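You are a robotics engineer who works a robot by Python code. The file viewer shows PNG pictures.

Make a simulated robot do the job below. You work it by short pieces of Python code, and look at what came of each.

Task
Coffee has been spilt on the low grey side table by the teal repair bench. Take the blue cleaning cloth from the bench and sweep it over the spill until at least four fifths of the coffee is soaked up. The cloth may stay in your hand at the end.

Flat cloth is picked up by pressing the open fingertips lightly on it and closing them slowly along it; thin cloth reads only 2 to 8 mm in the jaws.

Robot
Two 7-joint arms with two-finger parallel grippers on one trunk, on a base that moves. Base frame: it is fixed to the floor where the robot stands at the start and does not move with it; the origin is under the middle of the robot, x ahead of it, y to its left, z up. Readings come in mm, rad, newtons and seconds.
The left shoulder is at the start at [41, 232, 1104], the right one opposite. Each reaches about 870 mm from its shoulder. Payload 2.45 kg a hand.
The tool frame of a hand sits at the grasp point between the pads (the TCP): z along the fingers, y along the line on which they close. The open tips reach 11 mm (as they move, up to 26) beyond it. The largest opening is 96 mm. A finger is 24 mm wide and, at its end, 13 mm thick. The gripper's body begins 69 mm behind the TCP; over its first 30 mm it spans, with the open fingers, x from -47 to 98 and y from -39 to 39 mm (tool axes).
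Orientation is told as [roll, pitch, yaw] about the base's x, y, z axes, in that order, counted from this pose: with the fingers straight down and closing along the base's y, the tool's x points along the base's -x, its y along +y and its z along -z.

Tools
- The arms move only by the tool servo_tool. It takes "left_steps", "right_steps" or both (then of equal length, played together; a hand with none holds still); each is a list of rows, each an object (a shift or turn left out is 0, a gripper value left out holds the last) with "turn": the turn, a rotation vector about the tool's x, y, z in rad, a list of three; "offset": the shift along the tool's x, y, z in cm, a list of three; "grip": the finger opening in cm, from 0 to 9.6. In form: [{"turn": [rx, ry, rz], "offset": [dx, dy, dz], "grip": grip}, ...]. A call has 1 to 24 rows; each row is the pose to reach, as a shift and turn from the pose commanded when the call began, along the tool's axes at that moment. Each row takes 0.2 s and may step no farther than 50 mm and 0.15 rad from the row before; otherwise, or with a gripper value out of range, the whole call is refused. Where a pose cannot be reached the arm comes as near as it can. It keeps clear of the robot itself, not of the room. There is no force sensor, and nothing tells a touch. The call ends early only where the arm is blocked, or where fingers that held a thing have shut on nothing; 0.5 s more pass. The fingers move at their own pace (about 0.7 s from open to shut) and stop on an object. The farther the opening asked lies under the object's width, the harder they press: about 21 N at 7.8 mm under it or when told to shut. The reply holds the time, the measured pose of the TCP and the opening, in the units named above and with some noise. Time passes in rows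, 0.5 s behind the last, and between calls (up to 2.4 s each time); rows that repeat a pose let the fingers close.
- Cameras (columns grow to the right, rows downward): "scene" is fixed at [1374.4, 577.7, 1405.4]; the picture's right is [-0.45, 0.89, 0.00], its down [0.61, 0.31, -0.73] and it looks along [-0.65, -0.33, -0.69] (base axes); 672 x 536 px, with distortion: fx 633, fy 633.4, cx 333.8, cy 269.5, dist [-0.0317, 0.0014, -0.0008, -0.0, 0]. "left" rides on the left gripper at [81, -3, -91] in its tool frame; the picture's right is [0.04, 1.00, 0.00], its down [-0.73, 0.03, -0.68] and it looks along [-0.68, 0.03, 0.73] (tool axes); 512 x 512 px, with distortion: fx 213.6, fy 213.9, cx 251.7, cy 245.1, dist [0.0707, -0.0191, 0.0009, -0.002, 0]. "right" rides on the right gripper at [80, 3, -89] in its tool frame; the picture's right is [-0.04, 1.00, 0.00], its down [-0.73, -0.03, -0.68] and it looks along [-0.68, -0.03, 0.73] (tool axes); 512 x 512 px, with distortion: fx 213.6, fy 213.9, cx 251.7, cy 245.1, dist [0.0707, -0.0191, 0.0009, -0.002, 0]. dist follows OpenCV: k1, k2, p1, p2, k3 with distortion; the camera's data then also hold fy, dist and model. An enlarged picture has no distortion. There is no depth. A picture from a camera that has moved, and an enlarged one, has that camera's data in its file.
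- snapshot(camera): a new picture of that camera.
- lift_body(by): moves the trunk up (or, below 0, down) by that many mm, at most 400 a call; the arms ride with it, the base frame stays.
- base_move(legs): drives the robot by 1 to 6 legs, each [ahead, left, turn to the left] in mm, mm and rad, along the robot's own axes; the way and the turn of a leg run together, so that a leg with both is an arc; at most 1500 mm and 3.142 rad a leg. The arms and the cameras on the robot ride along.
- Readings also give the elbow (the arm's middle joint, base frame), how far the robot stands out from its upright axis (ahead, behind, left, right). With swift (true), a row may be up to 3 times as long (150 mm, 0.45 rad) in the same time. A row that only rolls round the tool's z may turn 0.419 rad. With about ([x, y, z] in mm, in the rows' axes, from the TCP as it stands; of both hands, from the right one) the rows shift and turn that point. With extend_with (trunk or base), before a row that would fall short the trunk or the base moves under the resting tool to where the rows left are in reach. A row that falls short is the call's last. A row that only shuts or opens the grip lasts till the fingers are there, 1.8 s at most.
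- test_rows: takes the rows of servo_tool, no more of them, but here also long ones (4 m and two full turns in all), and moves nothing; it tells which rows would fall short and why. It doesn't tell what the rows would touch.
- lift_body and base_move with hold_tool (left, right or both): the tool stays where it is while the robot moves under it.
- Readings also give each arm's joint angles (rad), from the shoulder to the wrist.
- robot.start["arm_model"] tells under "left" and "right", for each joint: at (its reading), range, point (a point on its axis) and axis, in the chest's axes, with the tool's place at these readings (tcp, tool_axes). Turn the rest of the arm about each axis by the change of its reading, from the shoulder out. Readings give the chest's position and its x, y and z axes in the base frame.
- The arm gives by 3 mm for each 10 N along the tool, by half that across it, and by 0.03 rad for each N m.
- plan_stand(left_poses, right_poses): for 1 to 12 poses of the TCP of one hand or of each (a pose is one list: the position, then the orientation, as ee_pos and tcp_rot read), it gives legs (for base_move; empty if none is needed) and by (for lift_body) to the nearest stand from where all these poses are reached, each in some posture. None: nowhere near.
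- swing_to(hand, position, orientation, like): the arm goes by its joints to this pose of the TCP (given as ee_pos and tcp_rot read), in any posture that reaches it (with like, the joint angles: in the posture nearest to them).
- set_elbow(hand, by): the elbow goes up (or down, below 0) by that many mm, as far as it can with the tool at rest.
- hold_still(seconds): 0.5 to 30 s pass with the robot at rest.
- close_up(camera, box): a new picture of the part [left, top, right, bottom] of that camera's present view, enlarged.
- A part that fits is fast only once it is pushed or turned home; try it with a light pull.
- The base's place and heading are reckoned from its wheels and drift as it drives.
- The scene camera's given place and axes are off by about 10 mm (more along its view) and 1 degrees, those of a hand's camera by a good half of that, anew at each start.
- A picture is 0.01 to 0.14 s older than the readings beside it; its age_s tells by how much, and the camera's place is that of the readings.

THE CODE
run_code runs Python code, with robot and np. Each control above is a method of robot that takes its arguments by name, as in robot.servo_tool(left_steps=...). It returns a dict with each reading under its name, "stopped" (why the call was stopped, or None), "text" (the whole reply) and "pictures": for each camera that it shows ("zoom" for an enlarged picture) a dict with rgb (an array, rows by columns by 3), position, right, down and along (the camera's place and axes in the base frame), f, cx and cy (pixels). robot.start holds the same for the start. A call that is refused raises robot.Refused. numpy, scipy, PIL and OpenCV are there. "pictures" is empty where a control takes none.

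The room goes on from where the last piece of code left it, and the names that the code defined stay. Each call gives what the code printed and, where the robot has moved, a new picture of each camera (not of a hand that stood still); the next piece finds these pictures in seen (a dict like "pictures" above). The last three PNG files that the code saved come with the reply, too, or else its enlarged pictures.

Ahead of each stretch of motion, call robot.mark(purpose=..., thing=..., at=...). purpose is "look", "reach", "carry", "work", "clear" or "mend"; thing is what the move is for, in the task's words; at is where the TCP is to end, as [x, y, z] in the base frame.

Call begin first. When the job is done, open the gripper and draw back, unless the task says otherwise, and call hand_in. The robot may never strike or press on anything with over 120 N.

Request:
begin()

```text
The code runs in /workdir/runs/start0.
time: 0.0
left_ee_pos: [446.7, 397.5, 884.4]
left_tcp_rot: [0.0, 0.001, 0.0]
left_width: 96.0
left_joint angles: [0.74, 1.016, -0.372, 1.902, 1.23, -2.011, 0.529]
left_elbow: [179.4, 517.6, 967.5]
right_ee_pos: [447.5, -62.9, 875.0]
right_tcp_rot: [-0.003, 0.002, -0.001]
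right_width: 95.8
right_joint angles: [1.161, 0.384, -1.018, 1.89, 1.187, -2.014, 1.286]
right_elbow: [335.0, -338.0, 956.9]
trunk travel left (down, up): [-273.0, 294.0]
robot x, y, heading: [1.5, 1.8, -0.001]
stands out: [499.0, 292.0, 601.0, 407.0]
chest position: [25.8, 1.2, 1104.4]
chest axes: [[0.9945, -0.0002, -0.105], [0.0, 1.0, -0.0019], [0.105, 0.0019, 0.9945]]
at 0 s; pictures: scene, right, left
```

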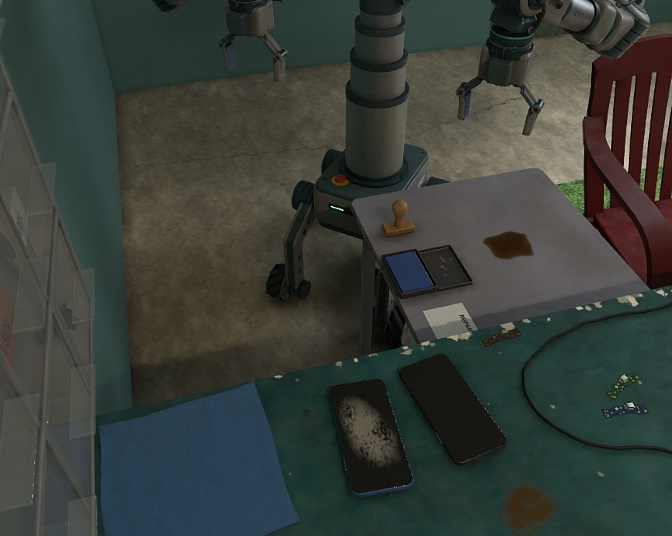

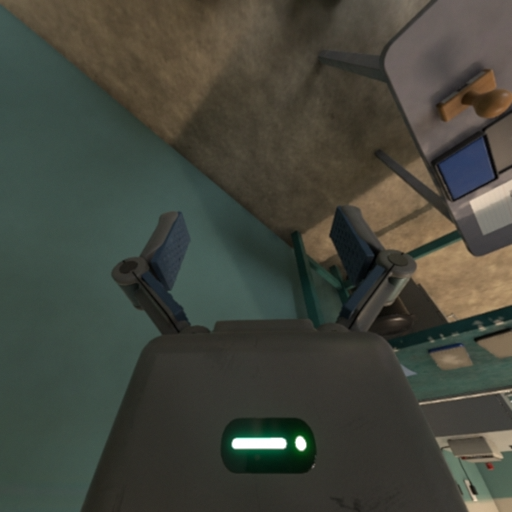

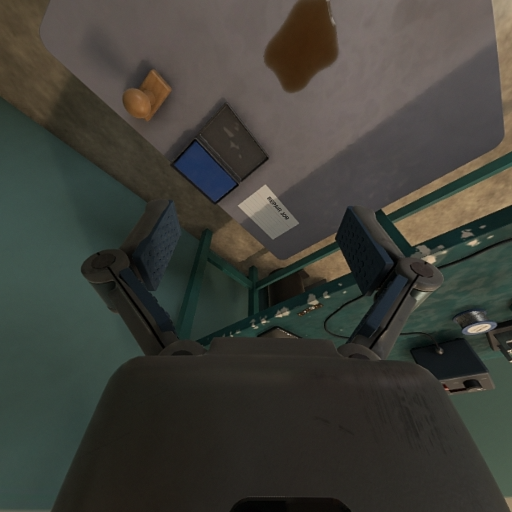

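```python
import json
s=robot.start
for k,v in s.items():
    if k=='pictures':
        for c,p in v.items():
            print(c,{a:(b if a!='rgb' else b.shape) for a,b in p.items()})
    elif k!='text': print(k,v)
from PIL import Image
for c,p in s['pictures'].items():
    im=Image.fromarray(p['rgb']); im.resize((im.width*2,im.height*2),Image.LANCZOS).save(f'{c}0.png')
```

```text
stopped None
time 0.0
left_ee_pos [446.7, 397.5, 884.4]
left_tcp_rot [0.0, 0.001, 0.0]
left_width 96.0
left_joint angles [0.74, 1.016, -0.372, 1.902, 1.23, -2.011, 0.529]
left_elbow [179.4, 517.6, 967.5]
right_ee_pos [447.5, -62.9, 875.0]
right_tcp_rot [-0.003, 0.002, -0.001]
right_width 95.8
right_joint angles [1.161, 0.384, -1.018, 1.89, 1.187, -2.014, 1.286]
right_elbow [335.0, -338.0, 956.9]
trunk travel left (down, up) [-273.0, 294.0]
robot x, y, heading [1.5, 1.8, -0.001]
stands out [499.0, 292.0, 601.0, 407.0]
chest position [25.8, 1.2, 1104.4]
chest axes [[0.9945, -0.0002, -0.105], [0.0, 1.0, -0.0019], [0.105, 0.0019, 0.9945]]
scene {'position': array([1374.4,  577.7, 1405.4]), 'right': array([-0.4508,  0.8926,  0.    ]), 'down': array([ 0.6145,  0.3103, -0.7254]), 'along': array([-0.6475, -0.327 , -0.6884]), 'f': 633.0, 'cx': 333.8, 'cy': 269.5, 'fy': 633.4, 'dist': array([-0.0317,  0.0014, -0.0008, -0.    ,  0.    ]), 'model': 'radial', 'age_s': 0.101, 'rgb': (536, 672, 3)}
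right {'position': array([368.8, -60. , 963.8]), 'right': array([ 0.038 ,  0.9993, -0.0011]), 'down': array([ 0.7352, -0.0272,  0.6773]), 'along': array([ 0.6768, -0.0266, -0.7357]), 'f': 213.6, 'cx': 251.7, 'cy': 245.1, 'fy': 213.9, 'dist': array([ 0.0707, -0.0191,  0.0009, -0.002 ,  0.    ]), 'model': 'radial', 'age_s': 0.074, 'rgb': (512, 512, 3)}
left {'position': array([365.2, 394.7, 974.3]), 'right': array([-4.120e-02,  9.991e-01,  2.000e-04]), 'down': array([0.7351, 0.0302, 0.6773]), 'along': array([ 0.6766,  0.028 , -0.7358]), 'f': 213.6, 'cx': 251.7, 'cy': 245.1, 'fy': 213.9, 'dist': array([ 0.0707, -0.0191,  0.0009, -0.002 ,  0.    ]), 'model': 'radial', 'age_s': 0.089, 'rgb': (512, 512, 3)}
arm_model {'left': {'at': [0.73967, 1.01648, -0.3721, 1.90206, 1.23011, -2.01097, 0.52953], 'range': [[-1.15192, 2.96706], [-0.40143, 2.56563], [-2.56563, 2.56563], [0.03491, 2.51327], [-2.86234, 2.86234], [-2.00713, 2.00713], [-3.00197, 3.00197]], 'point': [[15.2, 159.3, 1.2], [15.2, 230.3, 1.3], [51.9, 317.9, -38.4], [164.7, 516.5, -118.8], [257.9, 492.6, -74.5], [415.2, 393.9, 34.6], [421.1, 394.1, -20.1]], 'axis': [[0.0002, -1.0, -0.0019], [0.7358, -0.0011, 0.6772], [-0.3563, -0.8511, 0.3857], [0.269, -0.4887, -0.83], [-0.7303, 0.4583, -0.5065], [-0.5019, -0.863, -0.0571], [-0.1079, -0.0031, 0.9942]], 'slides': [False, False, False, False, False, False, False], 'tcp': [437.5, 394.6, -170.8], 'tool_axes': [[-0.9942, 0.0001, -0.1079], [-0.0002, 1.0, 0.0031], [0.1079, 0.0031, -0.9942]]}, 'right': {'at': [1.16047, 0.38327, -1.0177, 1.89106, 1.18682, -2.01359, 1.28596], 'range': [[-1.15192, 2.96706], [-0.40143, 2.56563], [-2.56563, 2.56563], [0.03491, 2.51327], [-2.86234, 2.86234], [-2.00713, 2.00713], [-3.00197, 3.00197]], 'point': [[15.3, -163.5, 0.6], [15.3, -234.5, 0.5],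 [103.0, -272.9, -37.3], [323.0, -338.5, -114.6], [373.2, -254.0, -75.6], [417.6, -67.4, 22.6], [423.6, -67.3, -32.1]], 'axis': [[0.0002, -1.0, -0.0019], [-0.395, 0.0017, -0.9187], [0.8521, -0.3731, -0.3671], [0.1558, -0.4888, 0.8584], [0.206, 0.8659, 0.4557], [0.9541, -0.2812, 0.103], [0.1081, 0.0026, -0.9941]], 'slides': [False, False, False, False, False, False, False], 'tcp': [440.0, -66.9, -182.8], 'tool_axes': [[-0.9941, 0.0002, -0.1081], [-0.0001, 1.0, 0.0026], [0.1081, 0.0026, -0.9941]]}}
at 0 s; pictures: scene0.png, right0.png, left0.png
```

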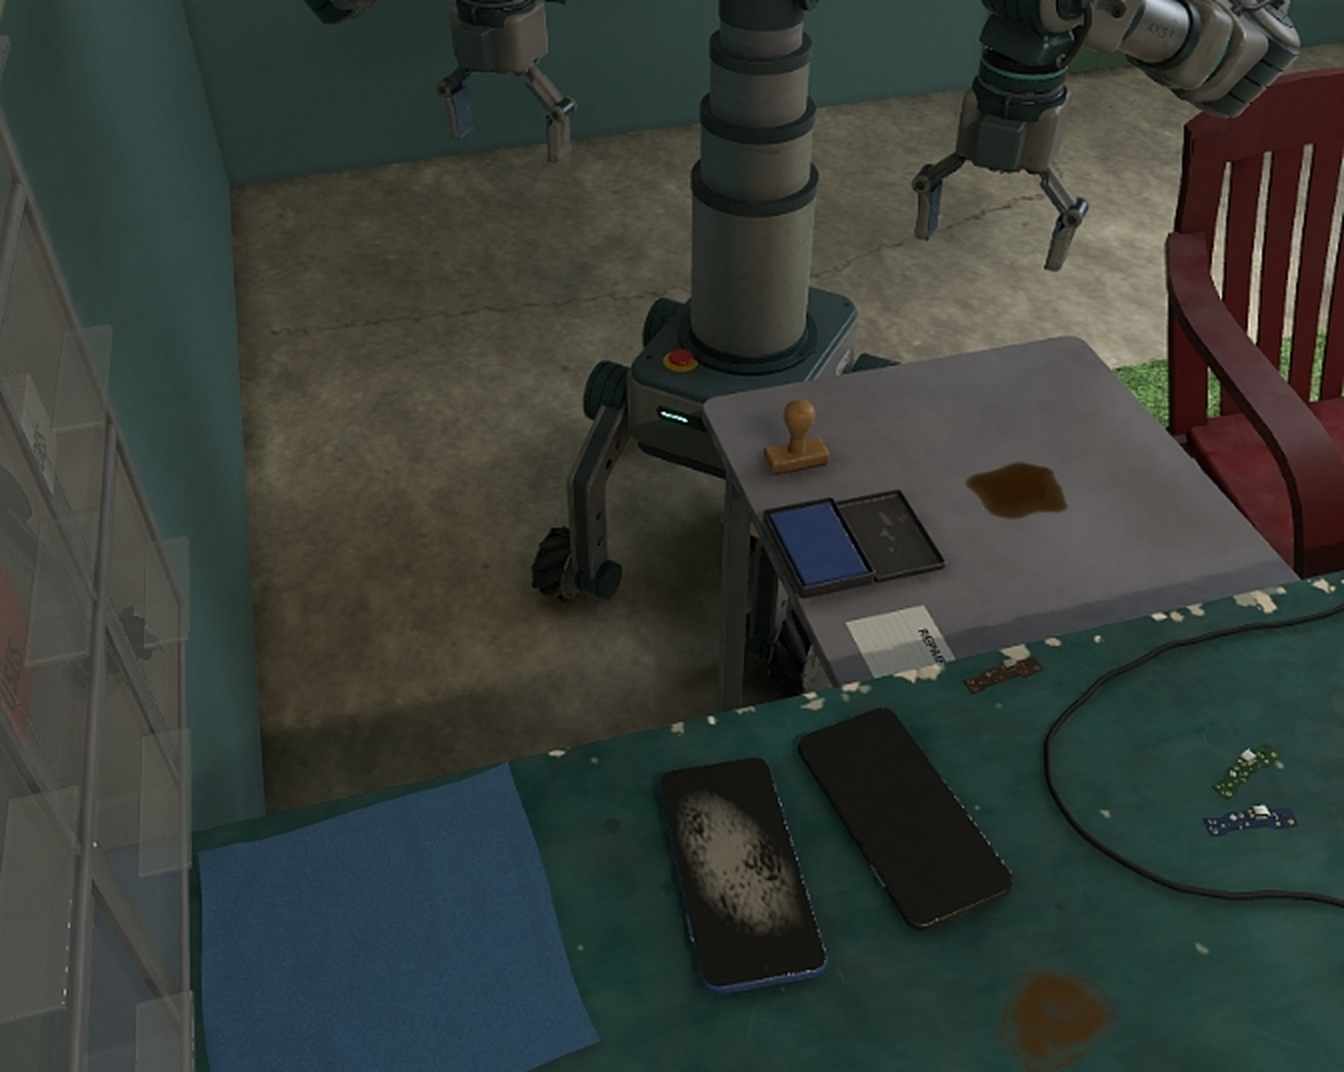

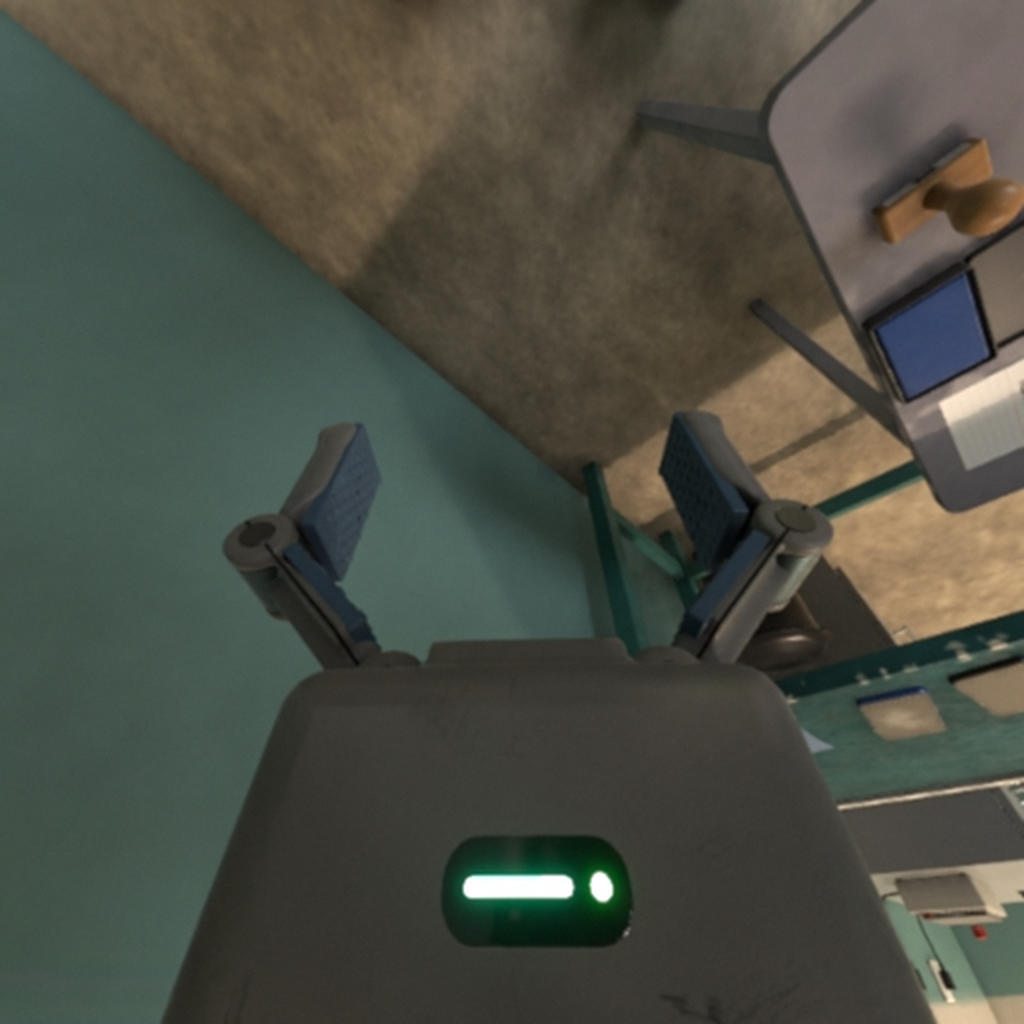

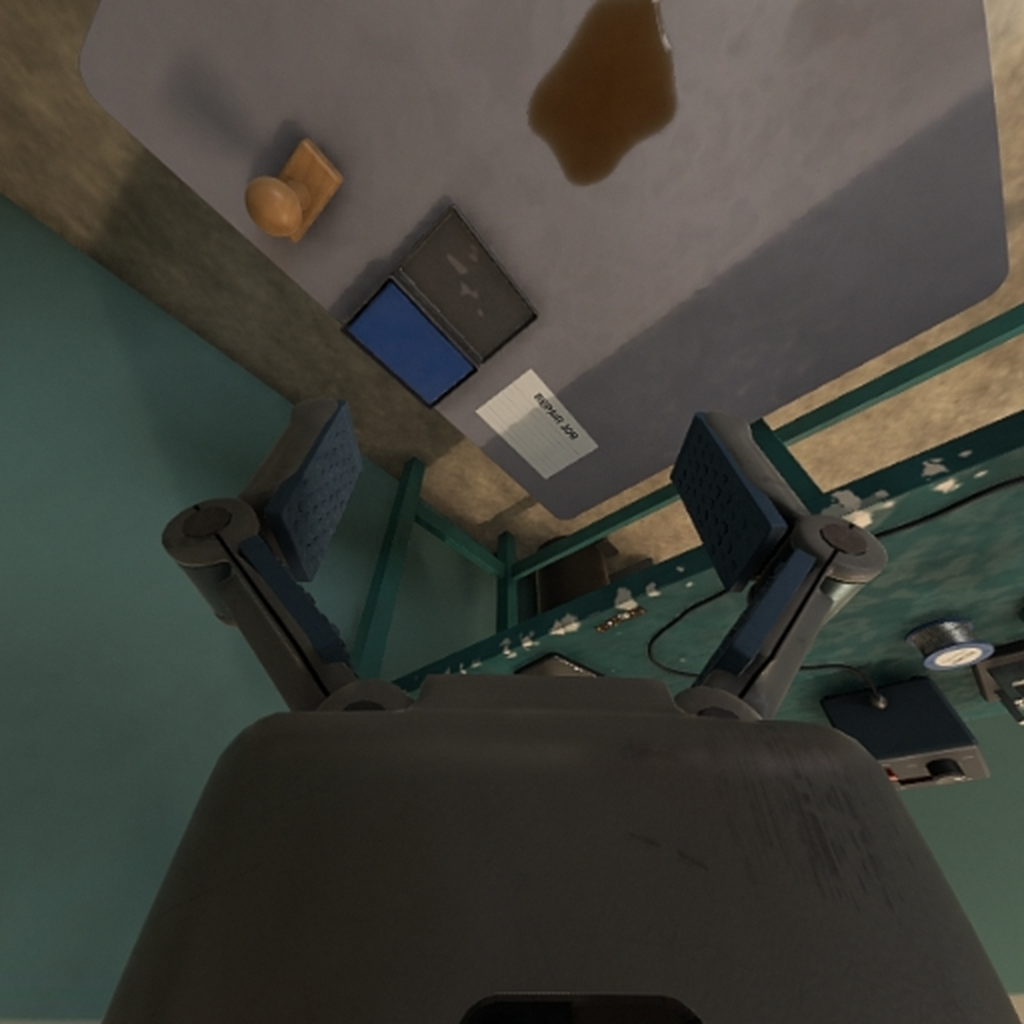

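```python
import cv2
def ray(p,u,v):
    K=np.array([[p['f'],0,p['cx']],[0,p.get('fy',p['f']),p['cy']],[0,0,1.]])
    d=np.array(p.get('dist',np.zeros(5)),float)
    x,y=cv2.undistortPointsIter(np.array([[[u,v]]],float),K,d,None,None,(3,100,1e-9))[0,0] if hasattr(cv2,'undistortPointsIter') else cv2.undistortPoints(np.array([[[u,v]]],float),K,d)[0,0]
    r=x*np.array(p['right'])+y*np.array(p['down'])+np.array(p['along'])
    return np.array(p['position'],float),r/np.linalg.norm(r)
def tri(*obs):
    A=np.zeros((3,3));b=np.zeros(3);rs=[ray(*o) for o in obs]
    for o,d in rs:
        M=np.eye(3)-np.outer(d,d);A+=M;b+=M@o
    X=np.linalg.solve(A,b)
    return X.round(1),[round(float(np.linalg.norm(np.cross(X-o,d))),1) for o,d in rs]
def onz(p,u,v,z):
    o,d=ray(p,u,v);return (o+d*(z-o[2])/d[2]).round(1)
def proj(p,X):
    K=np.array([[p['f'],0,p['cx']],[0,p.get('fy',p['f']),p['cy']],[0,0,1.]])
    d=np.array(p.get('dist',np.zeros(5)),float)
    R=np.array([p['right'],p['down'],p['along']])
    Y=(np.atleast_2d(X)-p['position'])@R.T
    return cv2.projectPoints(Y.astype(float),np.zeros(3),np.zeros(3),K,d)[0][:,0]
S0,L0,R0=[s['pictures'][k] for k in('scene','left','right')]
def h(p,u,v): return (p,u/2-.25,v/2-.25)
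print('lid corner',tri(h(S0,900,490),h(L0,453,206)))
print('lid corner2',tri(h(S0,944,563),h(L0,537,316)))
print('card',tri(h(S0,925,606),h(L0,531,369)))
print('card2',tri(h(S0,846,623),h(L0,476,411),h(R0,939,403)))
print('card2 LR',tri(h(L0,476,411),h(R0,939,403)))
print('card3 LR',tri(h(L0,546,479),h(R0,967,469)))
print('knob',tri(h(S0,800,414),h(L0,272,205),h(R0,990,205)))
print('pcb',tri(h(S0,1002,675),h(L0,621,619)))
print('chip',tri(h(S0,1016,654),h(L0,627,605)))
print('clothcorner',tri(h(S0,599,1041),h(R0,833,747)))
z=robot.close_up(camera='scene',box=[80,340,340,536])
z=robot.close_up(camera='right',box=[372,290,512,430])
z=robot.close_up(camera='left',box=[190,260,370,360])
```

```text
lid corner (array([433.5, 358.9, 581.9]), [0.1, 0.1])
lid corner2 (array([511.8, 430. , 581.2]), [0.8, 0.8])
card (array([566.1, 430.1, 574.5]), [0.2, 0.2])
card2 (array([620.8, 372.5, 572.8]), [3.5, 3.2, 5.6])
card2 LR (array([625.9, 374.4, 565.7]), [2.8, 2.8])
card3 LR (array([720.9, 463.1, 564. ]), [0.6, 0.6])
knob (array([434.5, 245.4, 634.4]), [3.7, 3.8, 6.6])
pcb (array([760.4, 529.8, 735.1]), [2.7, 2.7])
chip (array([736.3, 532. , 733.9]), [1.5, 1.5])
clothcorner (array([1114.8,  402.8,  732.4]), [1.3, 1.3])
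at 0 s; pictures: 002_zoom.png, 003_zoom.png, 004_zoom.png
```

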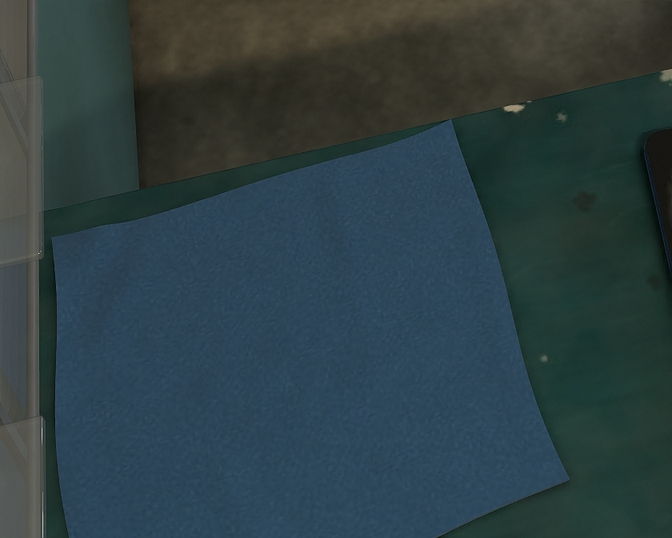

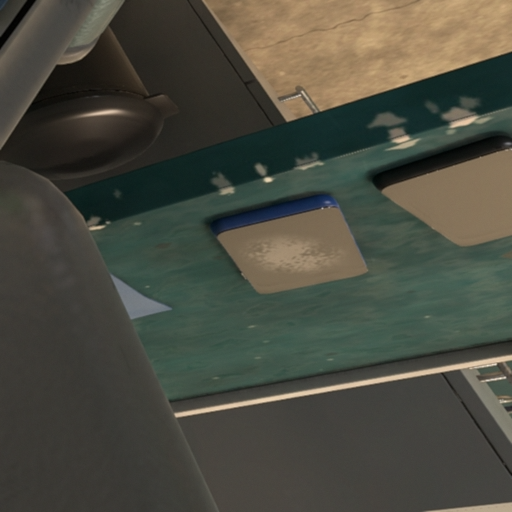

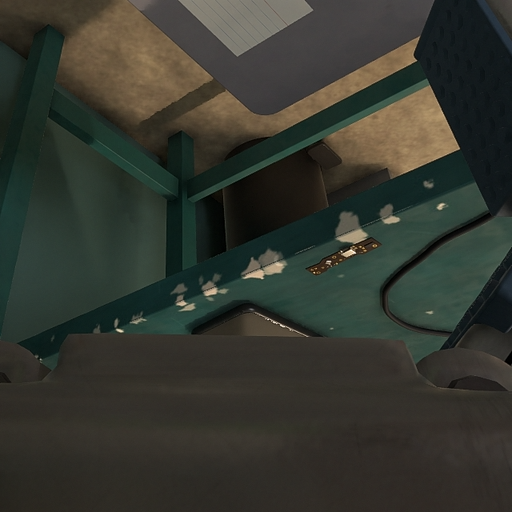

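```python
zb=733;zt=572
for n,uv in dict(c1=(509,763),c2=(599,1041),c3=(198,851),c4ish=(210,1070),edgeL=(192,831),edgeR=(1340,573),ph1=(660,775),ph1b=(706,990)).items():
    print(n,onz(*h(S0,*uv),zb))
for n,uv in dict(t1=(703,398),t2=(1075,334),t3=(1298,578),t4=(835,682),spill=(1018,490),sl=(967,485),sr=(1068,505),st=(1020,462),sb=(1010,518),stamp=(797,458),pad=(765,512)).items():
    print(n,onz(*h(S0,*uv),zt))
for n,uv in dict(t1=(75,70),t4=(562,523),t3=(1010,285),spill=(605,95),sl=(529,110),sr=(677,100),sb=(585,184),st=(620,0)).items():
    print('L',n,onz(*h(L0,*uv),zt))
print('wall floor',onz(*h(S0,231,186),0),onz(*h(S0,265,810),0),onz(*h(R0,0,8),0),onz(*h(R0,345,290),0),onz(*h(R0,585,495),0),onz(*h(L0,0,196),0),onz(*h(L0,290,400),0))
print('back wall',onz(*h(S0,700,130),0))
print('bench leg',onz(*h(R0,592,465),0),onz(*h(L0,415,461),0))
print('table legs',onz(*h(R0,642,110),0),onz(*h(R0,755,303),0))
print('wheel',onz(*h(S0,560,597),0))
def ortho(p,z,x0=-400,x1=1500,y0=-700,y1=1200,res=2):
    xs=np.arange(x1,x0,-res);ys=np.arange(y1,y0,-res)
    X,Y=np.meshgrid(xs,ys,indexing='ij')
    P=np.c_[X.ravel(),Y.ravel(),np.full(X.size,z)].astype(float)
    R=np.array([p['right'],p['down'],p['along']]);C=(P-p['position'])@R.T
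    x=C[:,0]/C[:,2];y=C[:,1]/C[:,2];r2=x*x+y*y
    k1,k2,p1,p2,k3=p.get('dist',np.zeros(5))
    f=1+k1*r2+k2*r2*r2
    u=p['f']*(x*f+2*p1*x*y+p2*(r2+2*x*x))+p['cx'];v=p.get('fy',p['f'])*(y*f+p1*(r2+2*y*y)+2*p2*x*y)+p['cy']
    bad=(C[:,2]<=0)|(r2>3.2);u[bad]=-9;v[bad]=-9
    im=cv2.remap(p['rgb'],u.reshape(X.shape).astype('f4'),v.reshape(X.shape).astype('f4'),cv2.INTER_LINEAR)
    return im
def grid(im,x0=-400,x1=1500,y0=-700,y1=1200,res=2,st=100):
    im=im.copy()
    for x in range(int(np.ceil(x0/st)*st),x1,st):
        r=int((x1-x)/res);cv2.line(im,(0,r),(im.shape[1],r),(120,120,0),1);cv2.putText(im,str(x),(0,r),0,.4,(255,255,255))
    for y in range(int(np.ceil(y0/st)*st),y1,st):
        c=int((y1-y)/res);cv2.line(im,(c,0),(c,im.shape[0]),(120,120,0),1);cv2.putText(im,str(y),(c,12),0,.4,(255,255,255))
    return im
Image.fromarray(grid(ortho(S0,zb))).save('o1.png')
Image.fromarray(grid((ortho(S0,zt)//2+ortho(L0,zt)//2))).save('o2.png')
Image.fromarray(grid((ortho(S0,0)//2+ortho(R0,0)//2))).save('o3.png')
```

```text
c1 [977.4 261.1 733. ]
c2 [1114.3  404.   733. ]
c3 [1121.3  125.5  733. ]
c4ish [1224.2  225.1  733. ]
edgeL [1111.9  112.2  733. ]
edgeR [545.8 729.1 733. ]
ph1 [941.5 353.2 733. ]
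ph1b [1061.2  443.4  733. ]
t1 [374.7 115.2 572. ]
t2 [ 69.6 446.9 572. ]
t3 [372.3 730.4 572. ]
t4 [684.2 389.1 572. ]
spill [368.8 461.7 572. ]
sl [384.5 413.8 572. ]
sr [368.4 512.1 572. ]
st [325.1 451.8 572. ]
sb [413. 466. 572.]
stamp [422.5 245.2 572. ]
pad [512.9 248.9 572. ]
L t1 [376.1 117.9 572. ]
L t4 [792.  492.2 572. ]
L t3 [478.9 832.4 572. ]
L spill [369.7 463.8 572. ]
L sl [378.9 413.  572. ]
L sr [370.6 513.  572. ]
L sb [417.4 458.7 572. ]
L st [328.7 464.3 572. ]
wall floor [ -548.1 -1520.7     0. ] [ 756.3 -331.3    0. ] [ 271.4 -790.1    0. ] [ 668.6 -407.2    0. ] [1282.7  154.9    0. ] [ 570.  -511.8    0. ] [ 969.5 -125.5    0. ]
back wall [-1285.8  -678.      0. ]
bench leg [1163.8  164.3    0. ] [1154.7  169.3    0. ]
table legs [413.2 165.8   0. ] [730.1 463.7   0. ]
wheel [ 242.3 -180.5    0. ]
at 0 s; pictures: o1.png, o2.png, o3.png
```

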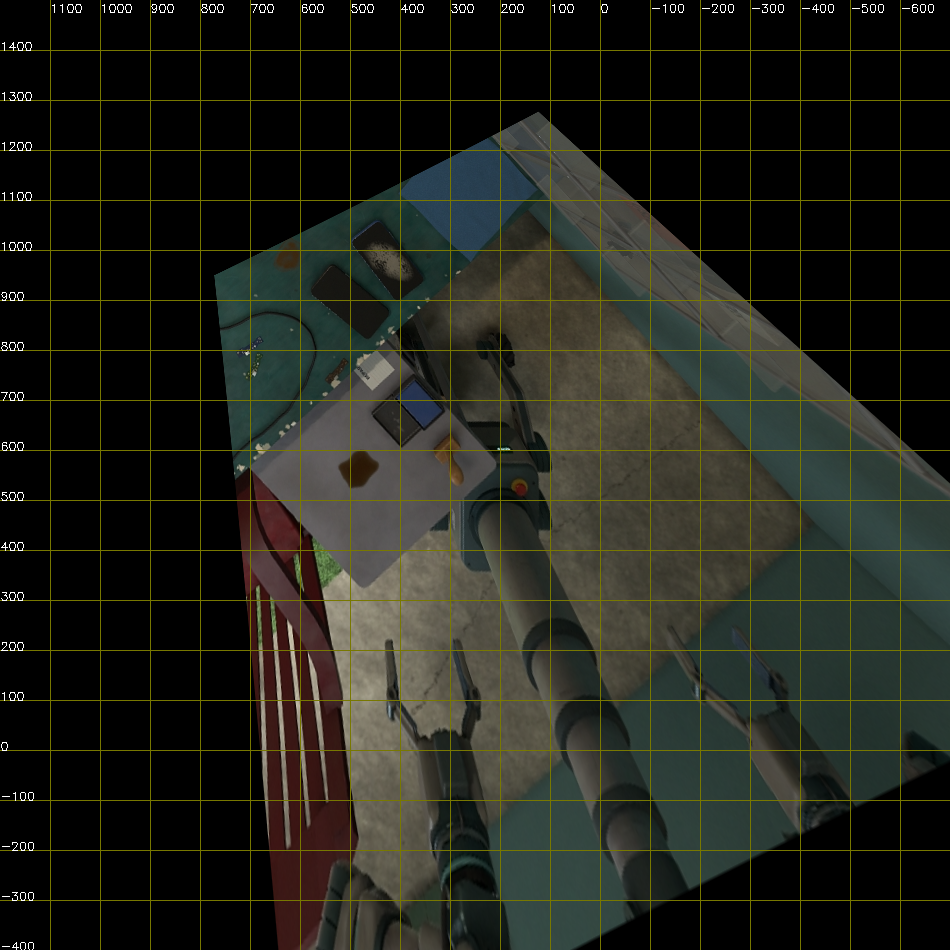

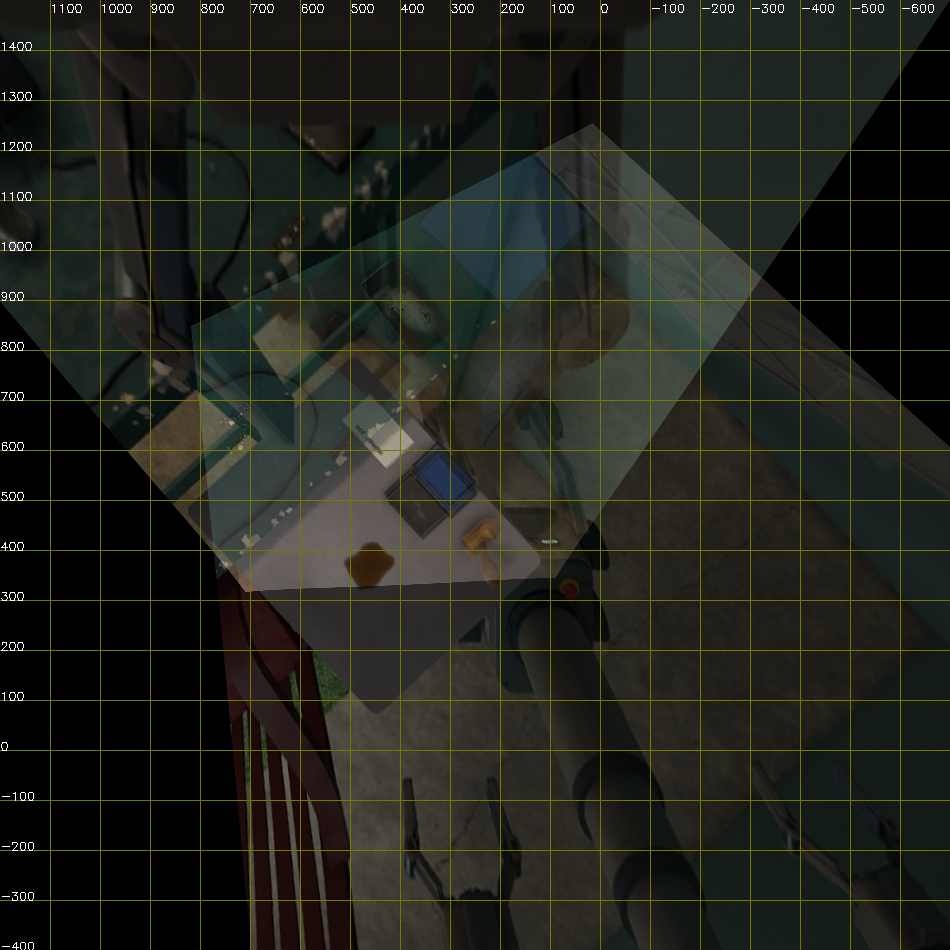

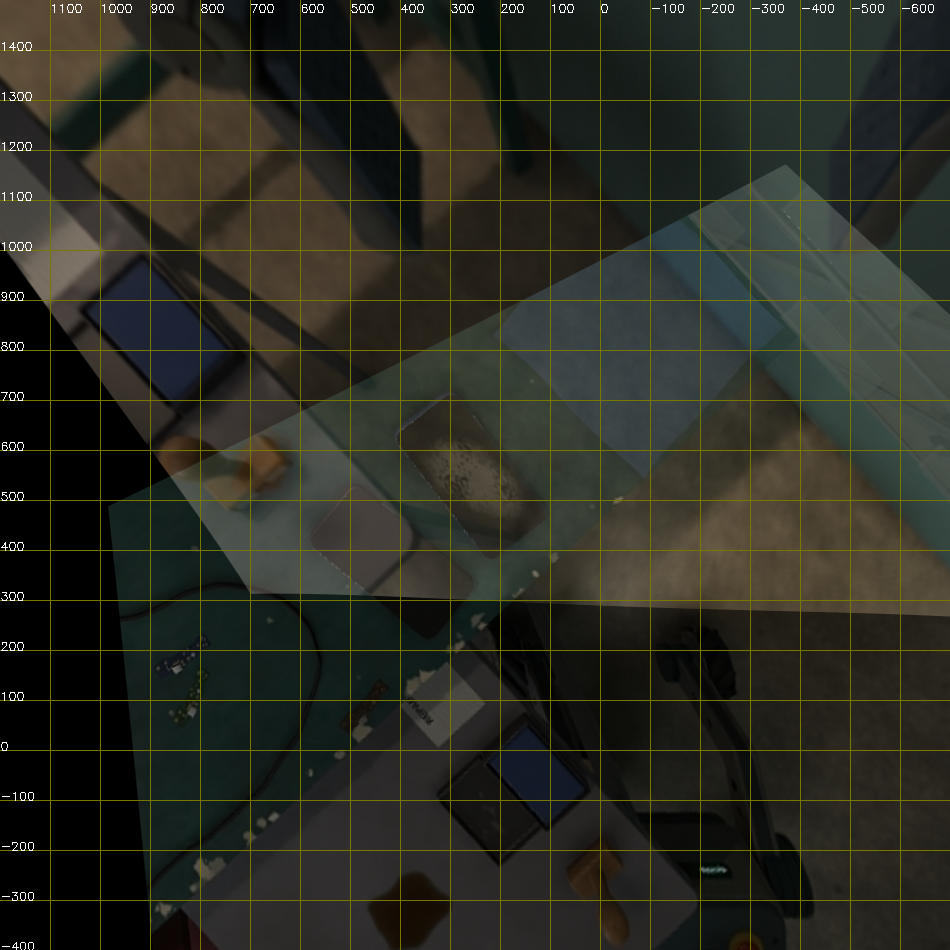

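```python
th=np.radians(42.6);A=np.array([np.cos(th),np.sin(th),0]);B=np.array([-np.sin(th),np.cos(th),0])
def ab(X): X=np.array(X,float);return np.array([X[:2]@A[:2],X[:2]@B[:2],X[2] if len(X)>2 else 0]).round(0)
def xy(a,b,z=0): return a*A+b*B+np.array([0,0,z])
for hand in('left','right'):
  for pitch in (0,-0.3,-0.6):
    for yaw in (0.2,0.74):
      try:
        r=robot.plan_stand(**{hand+'_poses':[[1105,270,742,0,pitch,yaw]]})
        print(hand,pitch,yaw,r['text'] if r else r)
      except Exception as e: print(e)
z1=robot.close_up(camera='scene',box=[0,0,336,268])
z2=robot.close_up(camera='scene',box=[0,250,336,536])
z3=robot.close_up(camera='scene',box=[240,120,480,340])
```

```text
left 0 0.2 legs: [[675.0, 75.0, 0.0]]
by: 0.0
left 0 0.74 legs: [[675.0, 75.0, 0.0]]
by: 0.0
left -0.3 0.2 legs: [[375.0, 0.0, 0.0], [0.0, 0.0, -0.262]]
by: -200.0
left -0.3 0.74 legs: [[375.0, 0.0, 0.0], [0.0, 0.0, -0.262]]
by: -200.0
left -0.6 0.2 legs: [[375.0, 0.0, 0.0], [0.0, 0.0, -0.262]]
by: -100.0
left -0.6 0.74 legs: [[375.0, 0.0, 0.0], [0.0, 0.0, -0.262]]
by: -100.0
right 0 0.2 legs: [[675.0, 150.0, 0.0]]
by: -100.0
right 0 0.74 legs: [[675.0, 150.0, 0.0]]
by: -100.0
right -0.3 0.2 legs: [[675.0, 150.0, 0.0]]
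by: 0.0
right -0.3 0.74 legs: [[675.0, 150.0, 0.0]]
by: 0.0
right -0.6 0.2 legs: [[675.0, 75.0, 0.0]]
by: 0.0
right -0.6 0.74 legs: [[675.0, 75.0, 0.0]]
by: 0.0
at 0 s; pictures: scene, 017_zoom.png, 018_zoom.png, 019_zoom.png
```

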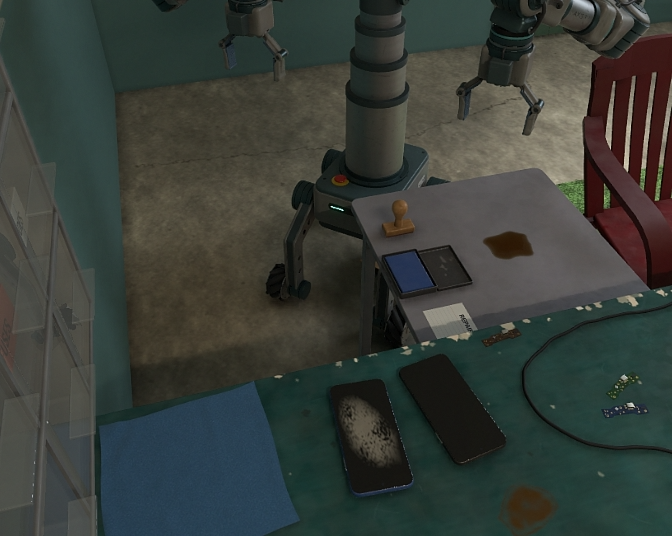

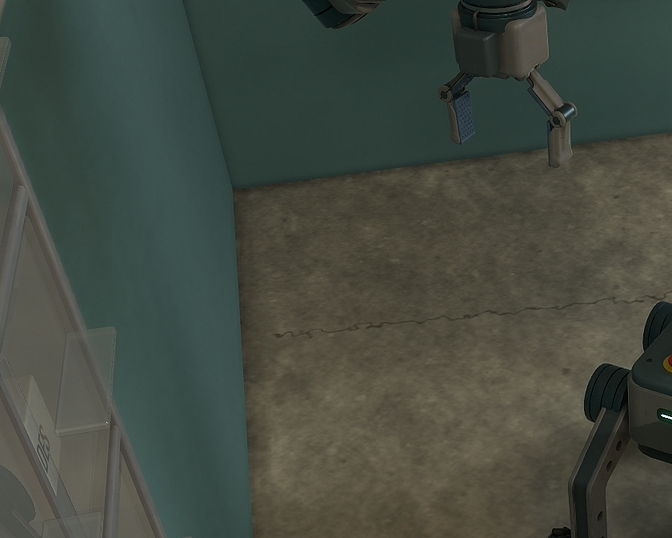

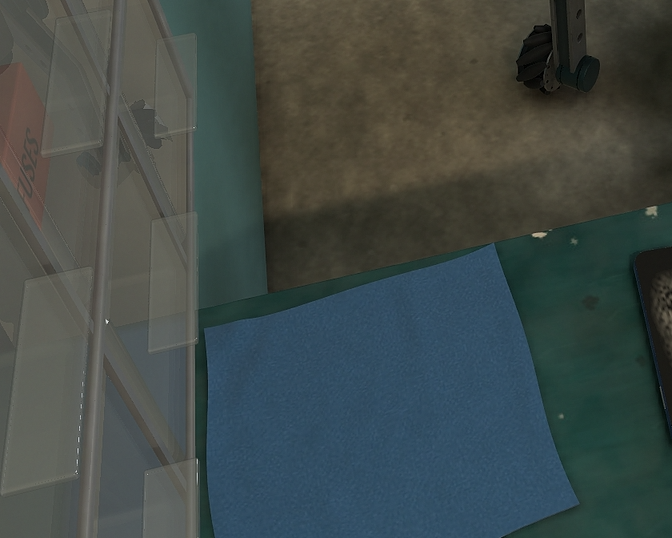

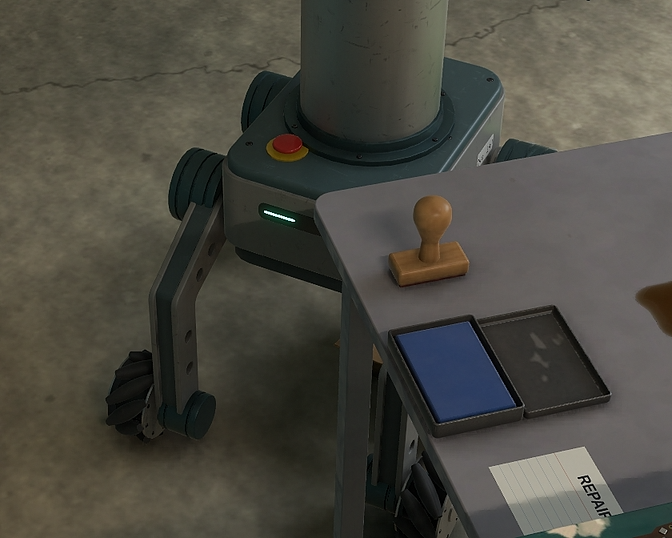

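```python
Z3=z3['pictures']['zoom']
print('FR wheel',onz(Z3,135,393,50),'hub in',onz(Z3,202,415,50),'FL',onz(Z3,425,500,50))
for z in (250,280,310,340):
    print(z,'hip FR',onz(Z3,185,183,z),'hip BR',onz(Z3,255,105,z),'body FR',onz(Z3,225,165,z),'body BL',onz(Z3,503,75,z),'hipL',onz(Z3,535,160,z))
# table leg check
im=cv2.resize(S0['rgb'],None,fx=2,fy=2);imr=cv2.resize(R0['rgb'],None,fx=2,fy=2)
for p,i in((S0,im),(R0,imr)):
    for X in ([413,166],[730,464]):
        for q in proj(p,[[*X,z] for z in range(0,570,30)]): cv2.circle(i,tuple((q*2+.5).astype(int)),2,(255,0,0),-1)
Image.fromarray(im).save('a.png');Image.fromarray(imr).save('b.png')
for z in (380,420,460):print('seat',z,ab(onz(*h(S0,1190,435),z)))
for z in (600,650,700):print('arm',z,ab(onz(*h(S0,1168,240),z)),ab(onz(*h(S0,1298,500),z)))
for z in (750,800,850,900,950):print('top',z,ab(onz(*h(S0,1188,122),z)),ab(onz(*h(S0,1340,70),z)))
from scipy.spatial.transform import Rotation as Ro
from scipy.optimize import least_squares
AM=s['arm_model']
def fk(hand,q):
    m=AM[hand];R=np.eye(3);t=np.zeros(3);pts=[]
    for i in range(7):
        p=np.array(m['point'][i]);ax=np.array(m['axis'][i]);ax=ax/np.linalg.norm(ax)
        pts.append(R@p+t)
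        Ri=Ro.from_rotvec(ax*(q[i]-m['at'][i])).as_matrix()
        t=t+R@(p-Ri@p);R=R@Ri
    return R@np.array(m['tcp'])+t,R@np.array(m['tool_axes']).T,np.array(pts)
RD=np.diag([-1.,1,-1])
def Rof(rpy): return Ro.from_euler('xyz',rpy).as_matrix()@RD
def rpyof(R): return Ro.from_matrix(R@RD).as_euler('xyz')
p,R,pts=fk('right',AM['right']['at']);print(np.linalg.norm(pts[3]-pts[1]),np.linalg.norm(pts[5]-pts[3]),np.linalg.norm(p-pts[5]))
```

```text
FR wheel [ 221.8 -196.1   50. ] hub in [ 218.  -102.7   50. ] FL [223.  196.8  50. ]
250 hip FR [  42.7 -215.4  250. ] hip BR [-148.6 -216.2  250. ] body FR [ -12.9 -188.8  250. ] body BL [-364.1   51.1  250. ] hipL [-199.   156.1  250. ]
280 hip FR [  77.3 -194.8  280. ] hip BR [-109.1 -195.6  280. ] body FR [  23.2 -168.9  280. ] body BL [-319.    64.8  280. ] hipL [-158.1  167.1  280. ]
310 hip FR [ 111.9 -174.2  310. ] hip BR [ -69.5 -174.9  310. ] body FR [  59.2 -149.   310. ] body BL [-273.8   78.5  310. ] hipL [-117.3  178.   310. ]
340 hip FR [ 146.5 -153.7  340. ] hip BR [ -30.  -154.3  340. ] body FR [  95.2 -129.1  340. ] body BL [-228.7   92.1  340. ] hipL [-76.4 189.  340. ]
seat 380 [358. 494. 380.]
seat 420 [399. 455. 420.]
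seat 460 [440. 416. 460.]
arm 600 [236. 470. 600.] [699. 325. 600.]
arm 650 [309. 409. 650.] [742. 273. 650.]
arm 700 [381. 349. 700.] [786. 222. 700.]
top 750 [224. 459. 750.] [143. 731. 750.]
top 800 [313. 385. 800.] [239. 637. 800.]
top 850 [403. 312. 850.] [336. 542. 850.]
top 900 [493. 238. 900.] [432. 448. 900.]
top 950 [583. 165. 950.] [528. 354. 950.]
344.5914972833775 318.22666450189246 206.61841641054167
at 0 s; pictures: a.png, b.png
```

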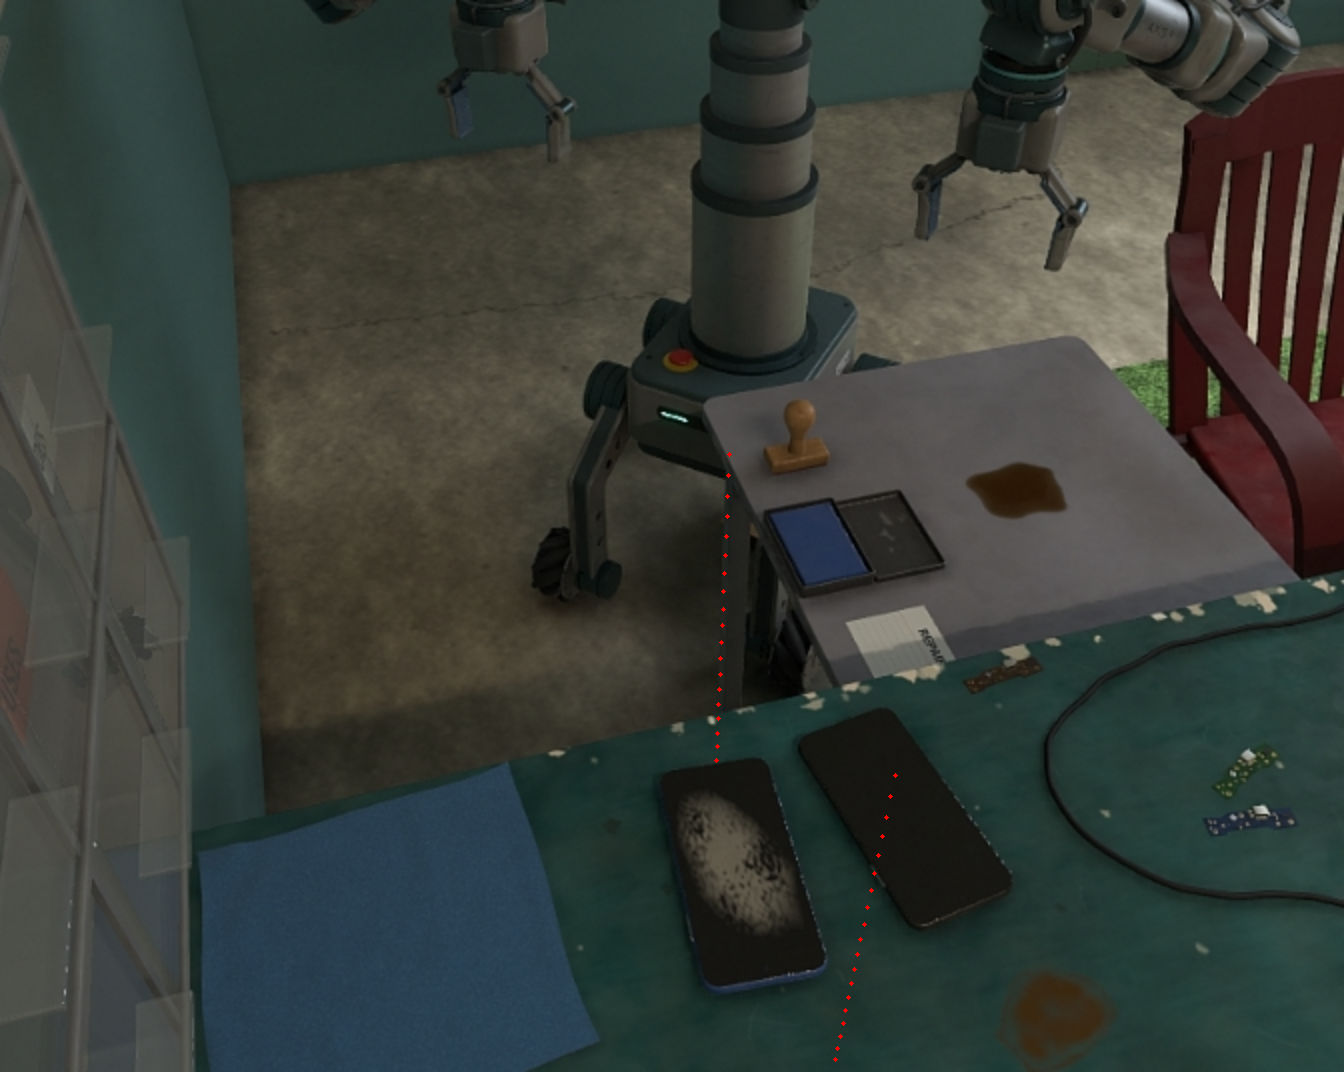

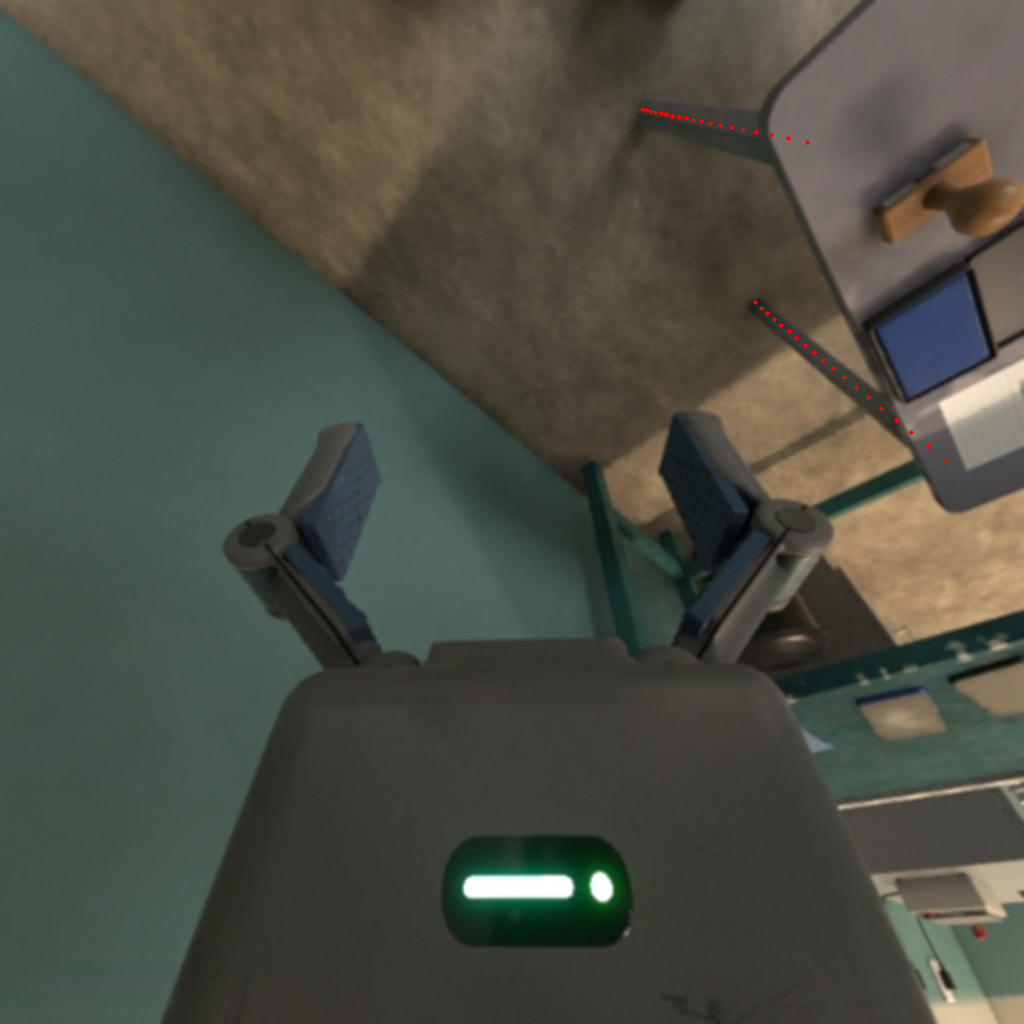

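```python
Rc0=np.array(s['chest axes']).T;pc0=np.array(s['chest position'])
def Rz(a): return Ro.from_euler('z',a).as_matrix()
def ik(hand,P,R,pc,Rc,q0):
    rg=np.array(AM[hand]['range'])
    def f(q):
        p,Rt,_=fk(hand,q)
        return np.r_[(Rc@p+pc-P),200*Ro.from_matrix(Rc@Rt@R.T).as_rotvec(),0.5*(q-q0)]
    r=least_squares(f,np.clip(q0,rg[:,0]+.03,rg[:,1]-.03),bounds=(rg[:,0]+.02,rg[:,1]-.02))
    pts=fk(hand,r.x)[2]@Rc.T+pc
    return r.x,np.linalg.norm(r.fun[:6]),pts
piv=np.array([215,178,0.]);TH=1.48
for f in np.linspace(0,1,7):
    R=Rz(TH*f);c=piv-R@piv
    W=lambda v:ab(R@np.array(v,float)+c)
    print(round(TH*f,2),ab(c),'leg rel',(R.T@(np.array([410,178,0])-c))[:2].round(),'Relb',W([335,-338,957]),'Rhand',W([447,-63,875]),'Lhand',W([447,397,884]),'BR',W([-292,-220,0]),'FR',W([292,-220,0]))
pc=R@pc0+c;Rc=R@Rc0
q=np.array(s['right_joint angles'])
for n,P,rpy in [('pre',xy(950,-530,840),[0,-.1,th-.15]),('g',xy(995,-550,745),[0,0,th-.15]),('up',xy(970,-530,920),[0,0,th-.15]),('mid',xy(760,-150,900),[0,0,th+.5]),('w0',xy(690,100,720),[0,-.2,th+1.2]),('w1',xy(670,110,600),[0,-.2,th+1.2]),('w2',xy(480,110,600),[0,-.2,th+1.2]),('w1',xy(670,130,600),[0,-.3,th+1.2]),('w1v',xy(670,110,600),[0,0,th+1.2])]:
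    q,e,pts=ik('right',P,Rof(rpy),pc,Rc,q);print(n,q.round(2),round(e,1),'elb',ab(pts[3]),'wr',ab(pts[5]))
zg=robot.close_up(camera='scene',box=[440,45,560,141])
print('leg',TH*piv[1],-TH*piv[0])
```

```text
0.0 [0. 0. 0.] leg rel [410. 178.] Relb [  18. -476.  957.] Rhand [ 286. -349.  875.] Lhand [598. -10. 884.] BR [-364.   36.    0.] FR [  66. -360.    0.]
0.25 [  5. -69.   0.] leg rel [404. 130.] Relb [ 138. -525.  957.] Rhand [ 368. -337.  875.] Lhand [587.  67. 884.] BR [-357. -123.    0.] FR [ 157. -401.    0.]
0.49 [  26. -134.    0.] leg rel [387.  86.] Relb [ 267. -544.  957.] Rhand [ 444. -305.  875.] Lhand [558. 140. 884.] BR [-311. -275.    0.] FR [ 255. -419.    0.]
0.74 [  63. -192.    0.] leg rel [359.  47.] Relb [ 397. -531.  957.] Rhand [ 510. -256.  875.] Lhand [512. 204. 884.] BR [-230. -411.    0.] FR [ 354. -413.    0.]
0.99 [ 113. -239.    0.] leg rel [323.  15.] Relb [ 519. -486.  957.] Rhand [ 562. -193.  875.] Lhand [451. 254. 884.] BR [-118. -523.    0.] FR [ 449. -382.    0.]
1.23 [ 173. -273.    0.] leg rel [280.  -6.] Relb [ 627. -413.  957.] Rhand [ 597. -118.  875.] Lhand [380. 288. 884.] BR [  19. -604.    0.] FR [ 534. -329.    0.]
1.48 [ 239. -291.    0.] leg rel [233. -16.] Relb [ 714. -316.  957.] Rhand [612. -37. 875.] Lhand [304. 304. 884.] BR [ 170. -650.    0.] FR [ 603. -258.    0.]
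pre [ 0.15  1.    0.47  1.55  0.87 -1.91  0.57] 0.0 elb [ 652. -633.  933.] wr [ 930. -527. 1046.]
g [ 0.4   0.96  0.23  1.06  0.78 -1.71  0.34] 0.0 elb [ 680. -590.  929.] wr [ 995. -550.  952.]
up [ 0.44  1.23  0.18  1.36  1.11 -1.99  0.6 ] 0.0 elb [ 692. -634. 1011.] wr [ 970. -530. 1127.]
mid [ 1.13  0.77 -0.83  1.88  1.28 -1.99  1.14] 0.0 elb [ 750. -444.  986.] wr [ 760. -150. 1107.]
w0 [ 1.14  0.17 -1.22  1.16  0.91 -1.39  0.44] 0.0 elb [ 670. -256.  939.] wr [675.  62. 923.]
w1 [ 1.03  0.   -1.28  0.78  0.85 -1.11  0.34] 0.0 elb [ 614. -227.  904.] wr [655.  72. 803.]
w2 [ 0.88 -0.11 -1.4   1.12  0.62 -1.29  0.78] 0.0 elb [ 561. -225.  867.] wr [465.  72. 802.]
w1 [ 1.01 -0.01 -1.27  0.77  0.79 -1.02  0.36] 0.0 elb [ 608. -225.  901.] wr [648.  73. 797.]
w1v [ 1.14 -0.29 -1.18  0.18  0.94 -1.15  0.04] 3.6 elb [ 552. -155.  950.] wr [668. 106. 808.]
leg 263.44 -318.2
at 0 s; pictures: 021_zoom.png
```

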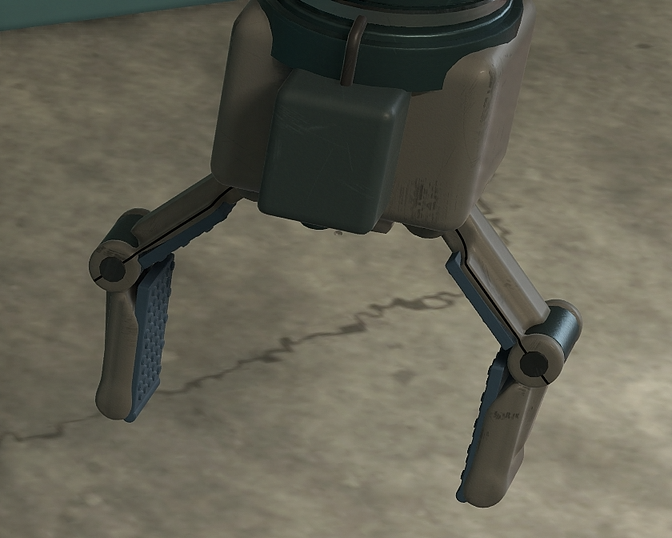

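```python
def show(r):
    for k in('stopped','time','right_ee_pos','right_tcp_rot','right_width','right_joint angles','right_elbow','left_ee_pos','robot x, y, heading','chest position','trunk travel left (down, up)'): print(k,r.get(k))
    print('ab tcp',ab(r['right_ee_pos']),'elbow',ab(r['right_elbow']),'base',ab(r['robot x, y, heading'][:2]))
robot.mark(purpose='reach',thing='blue cleaning cloth',at=xy(995,-550,745).round().tolist())
r=robot.base_move(legs=[[132,-159,0.74]]);show(r);r1=r
```

```text
stopped stopped in leg 1: the robot was blocked; the commanded pose is now the measured one
time 6.1
right_ee_pos [495.4, -2.0, 873.9]
right_tcp_rot [-0.001, 0.002, 0.232]
right_width 95.8
right_joint angles [1.161, 0.382, -1.018, 1.888, 1.187, -2.014, 1.286]
right_elbow [447.8, -295.6, 957.4]
left_ee_pos [389.8, 446.8, 884.5]
robot x, y, heading [46.3, -43.5, 0.235]
chest position [69.1, -35.0, 1104.3]
trunk travel left (down, up) [-273.0, 294.0]
ab tcp [ 363. -337.  874.] elbow [ 130. -521.  957.] base [  5. -63.   0.]
at 6 s; pictures: scene, right, left
```

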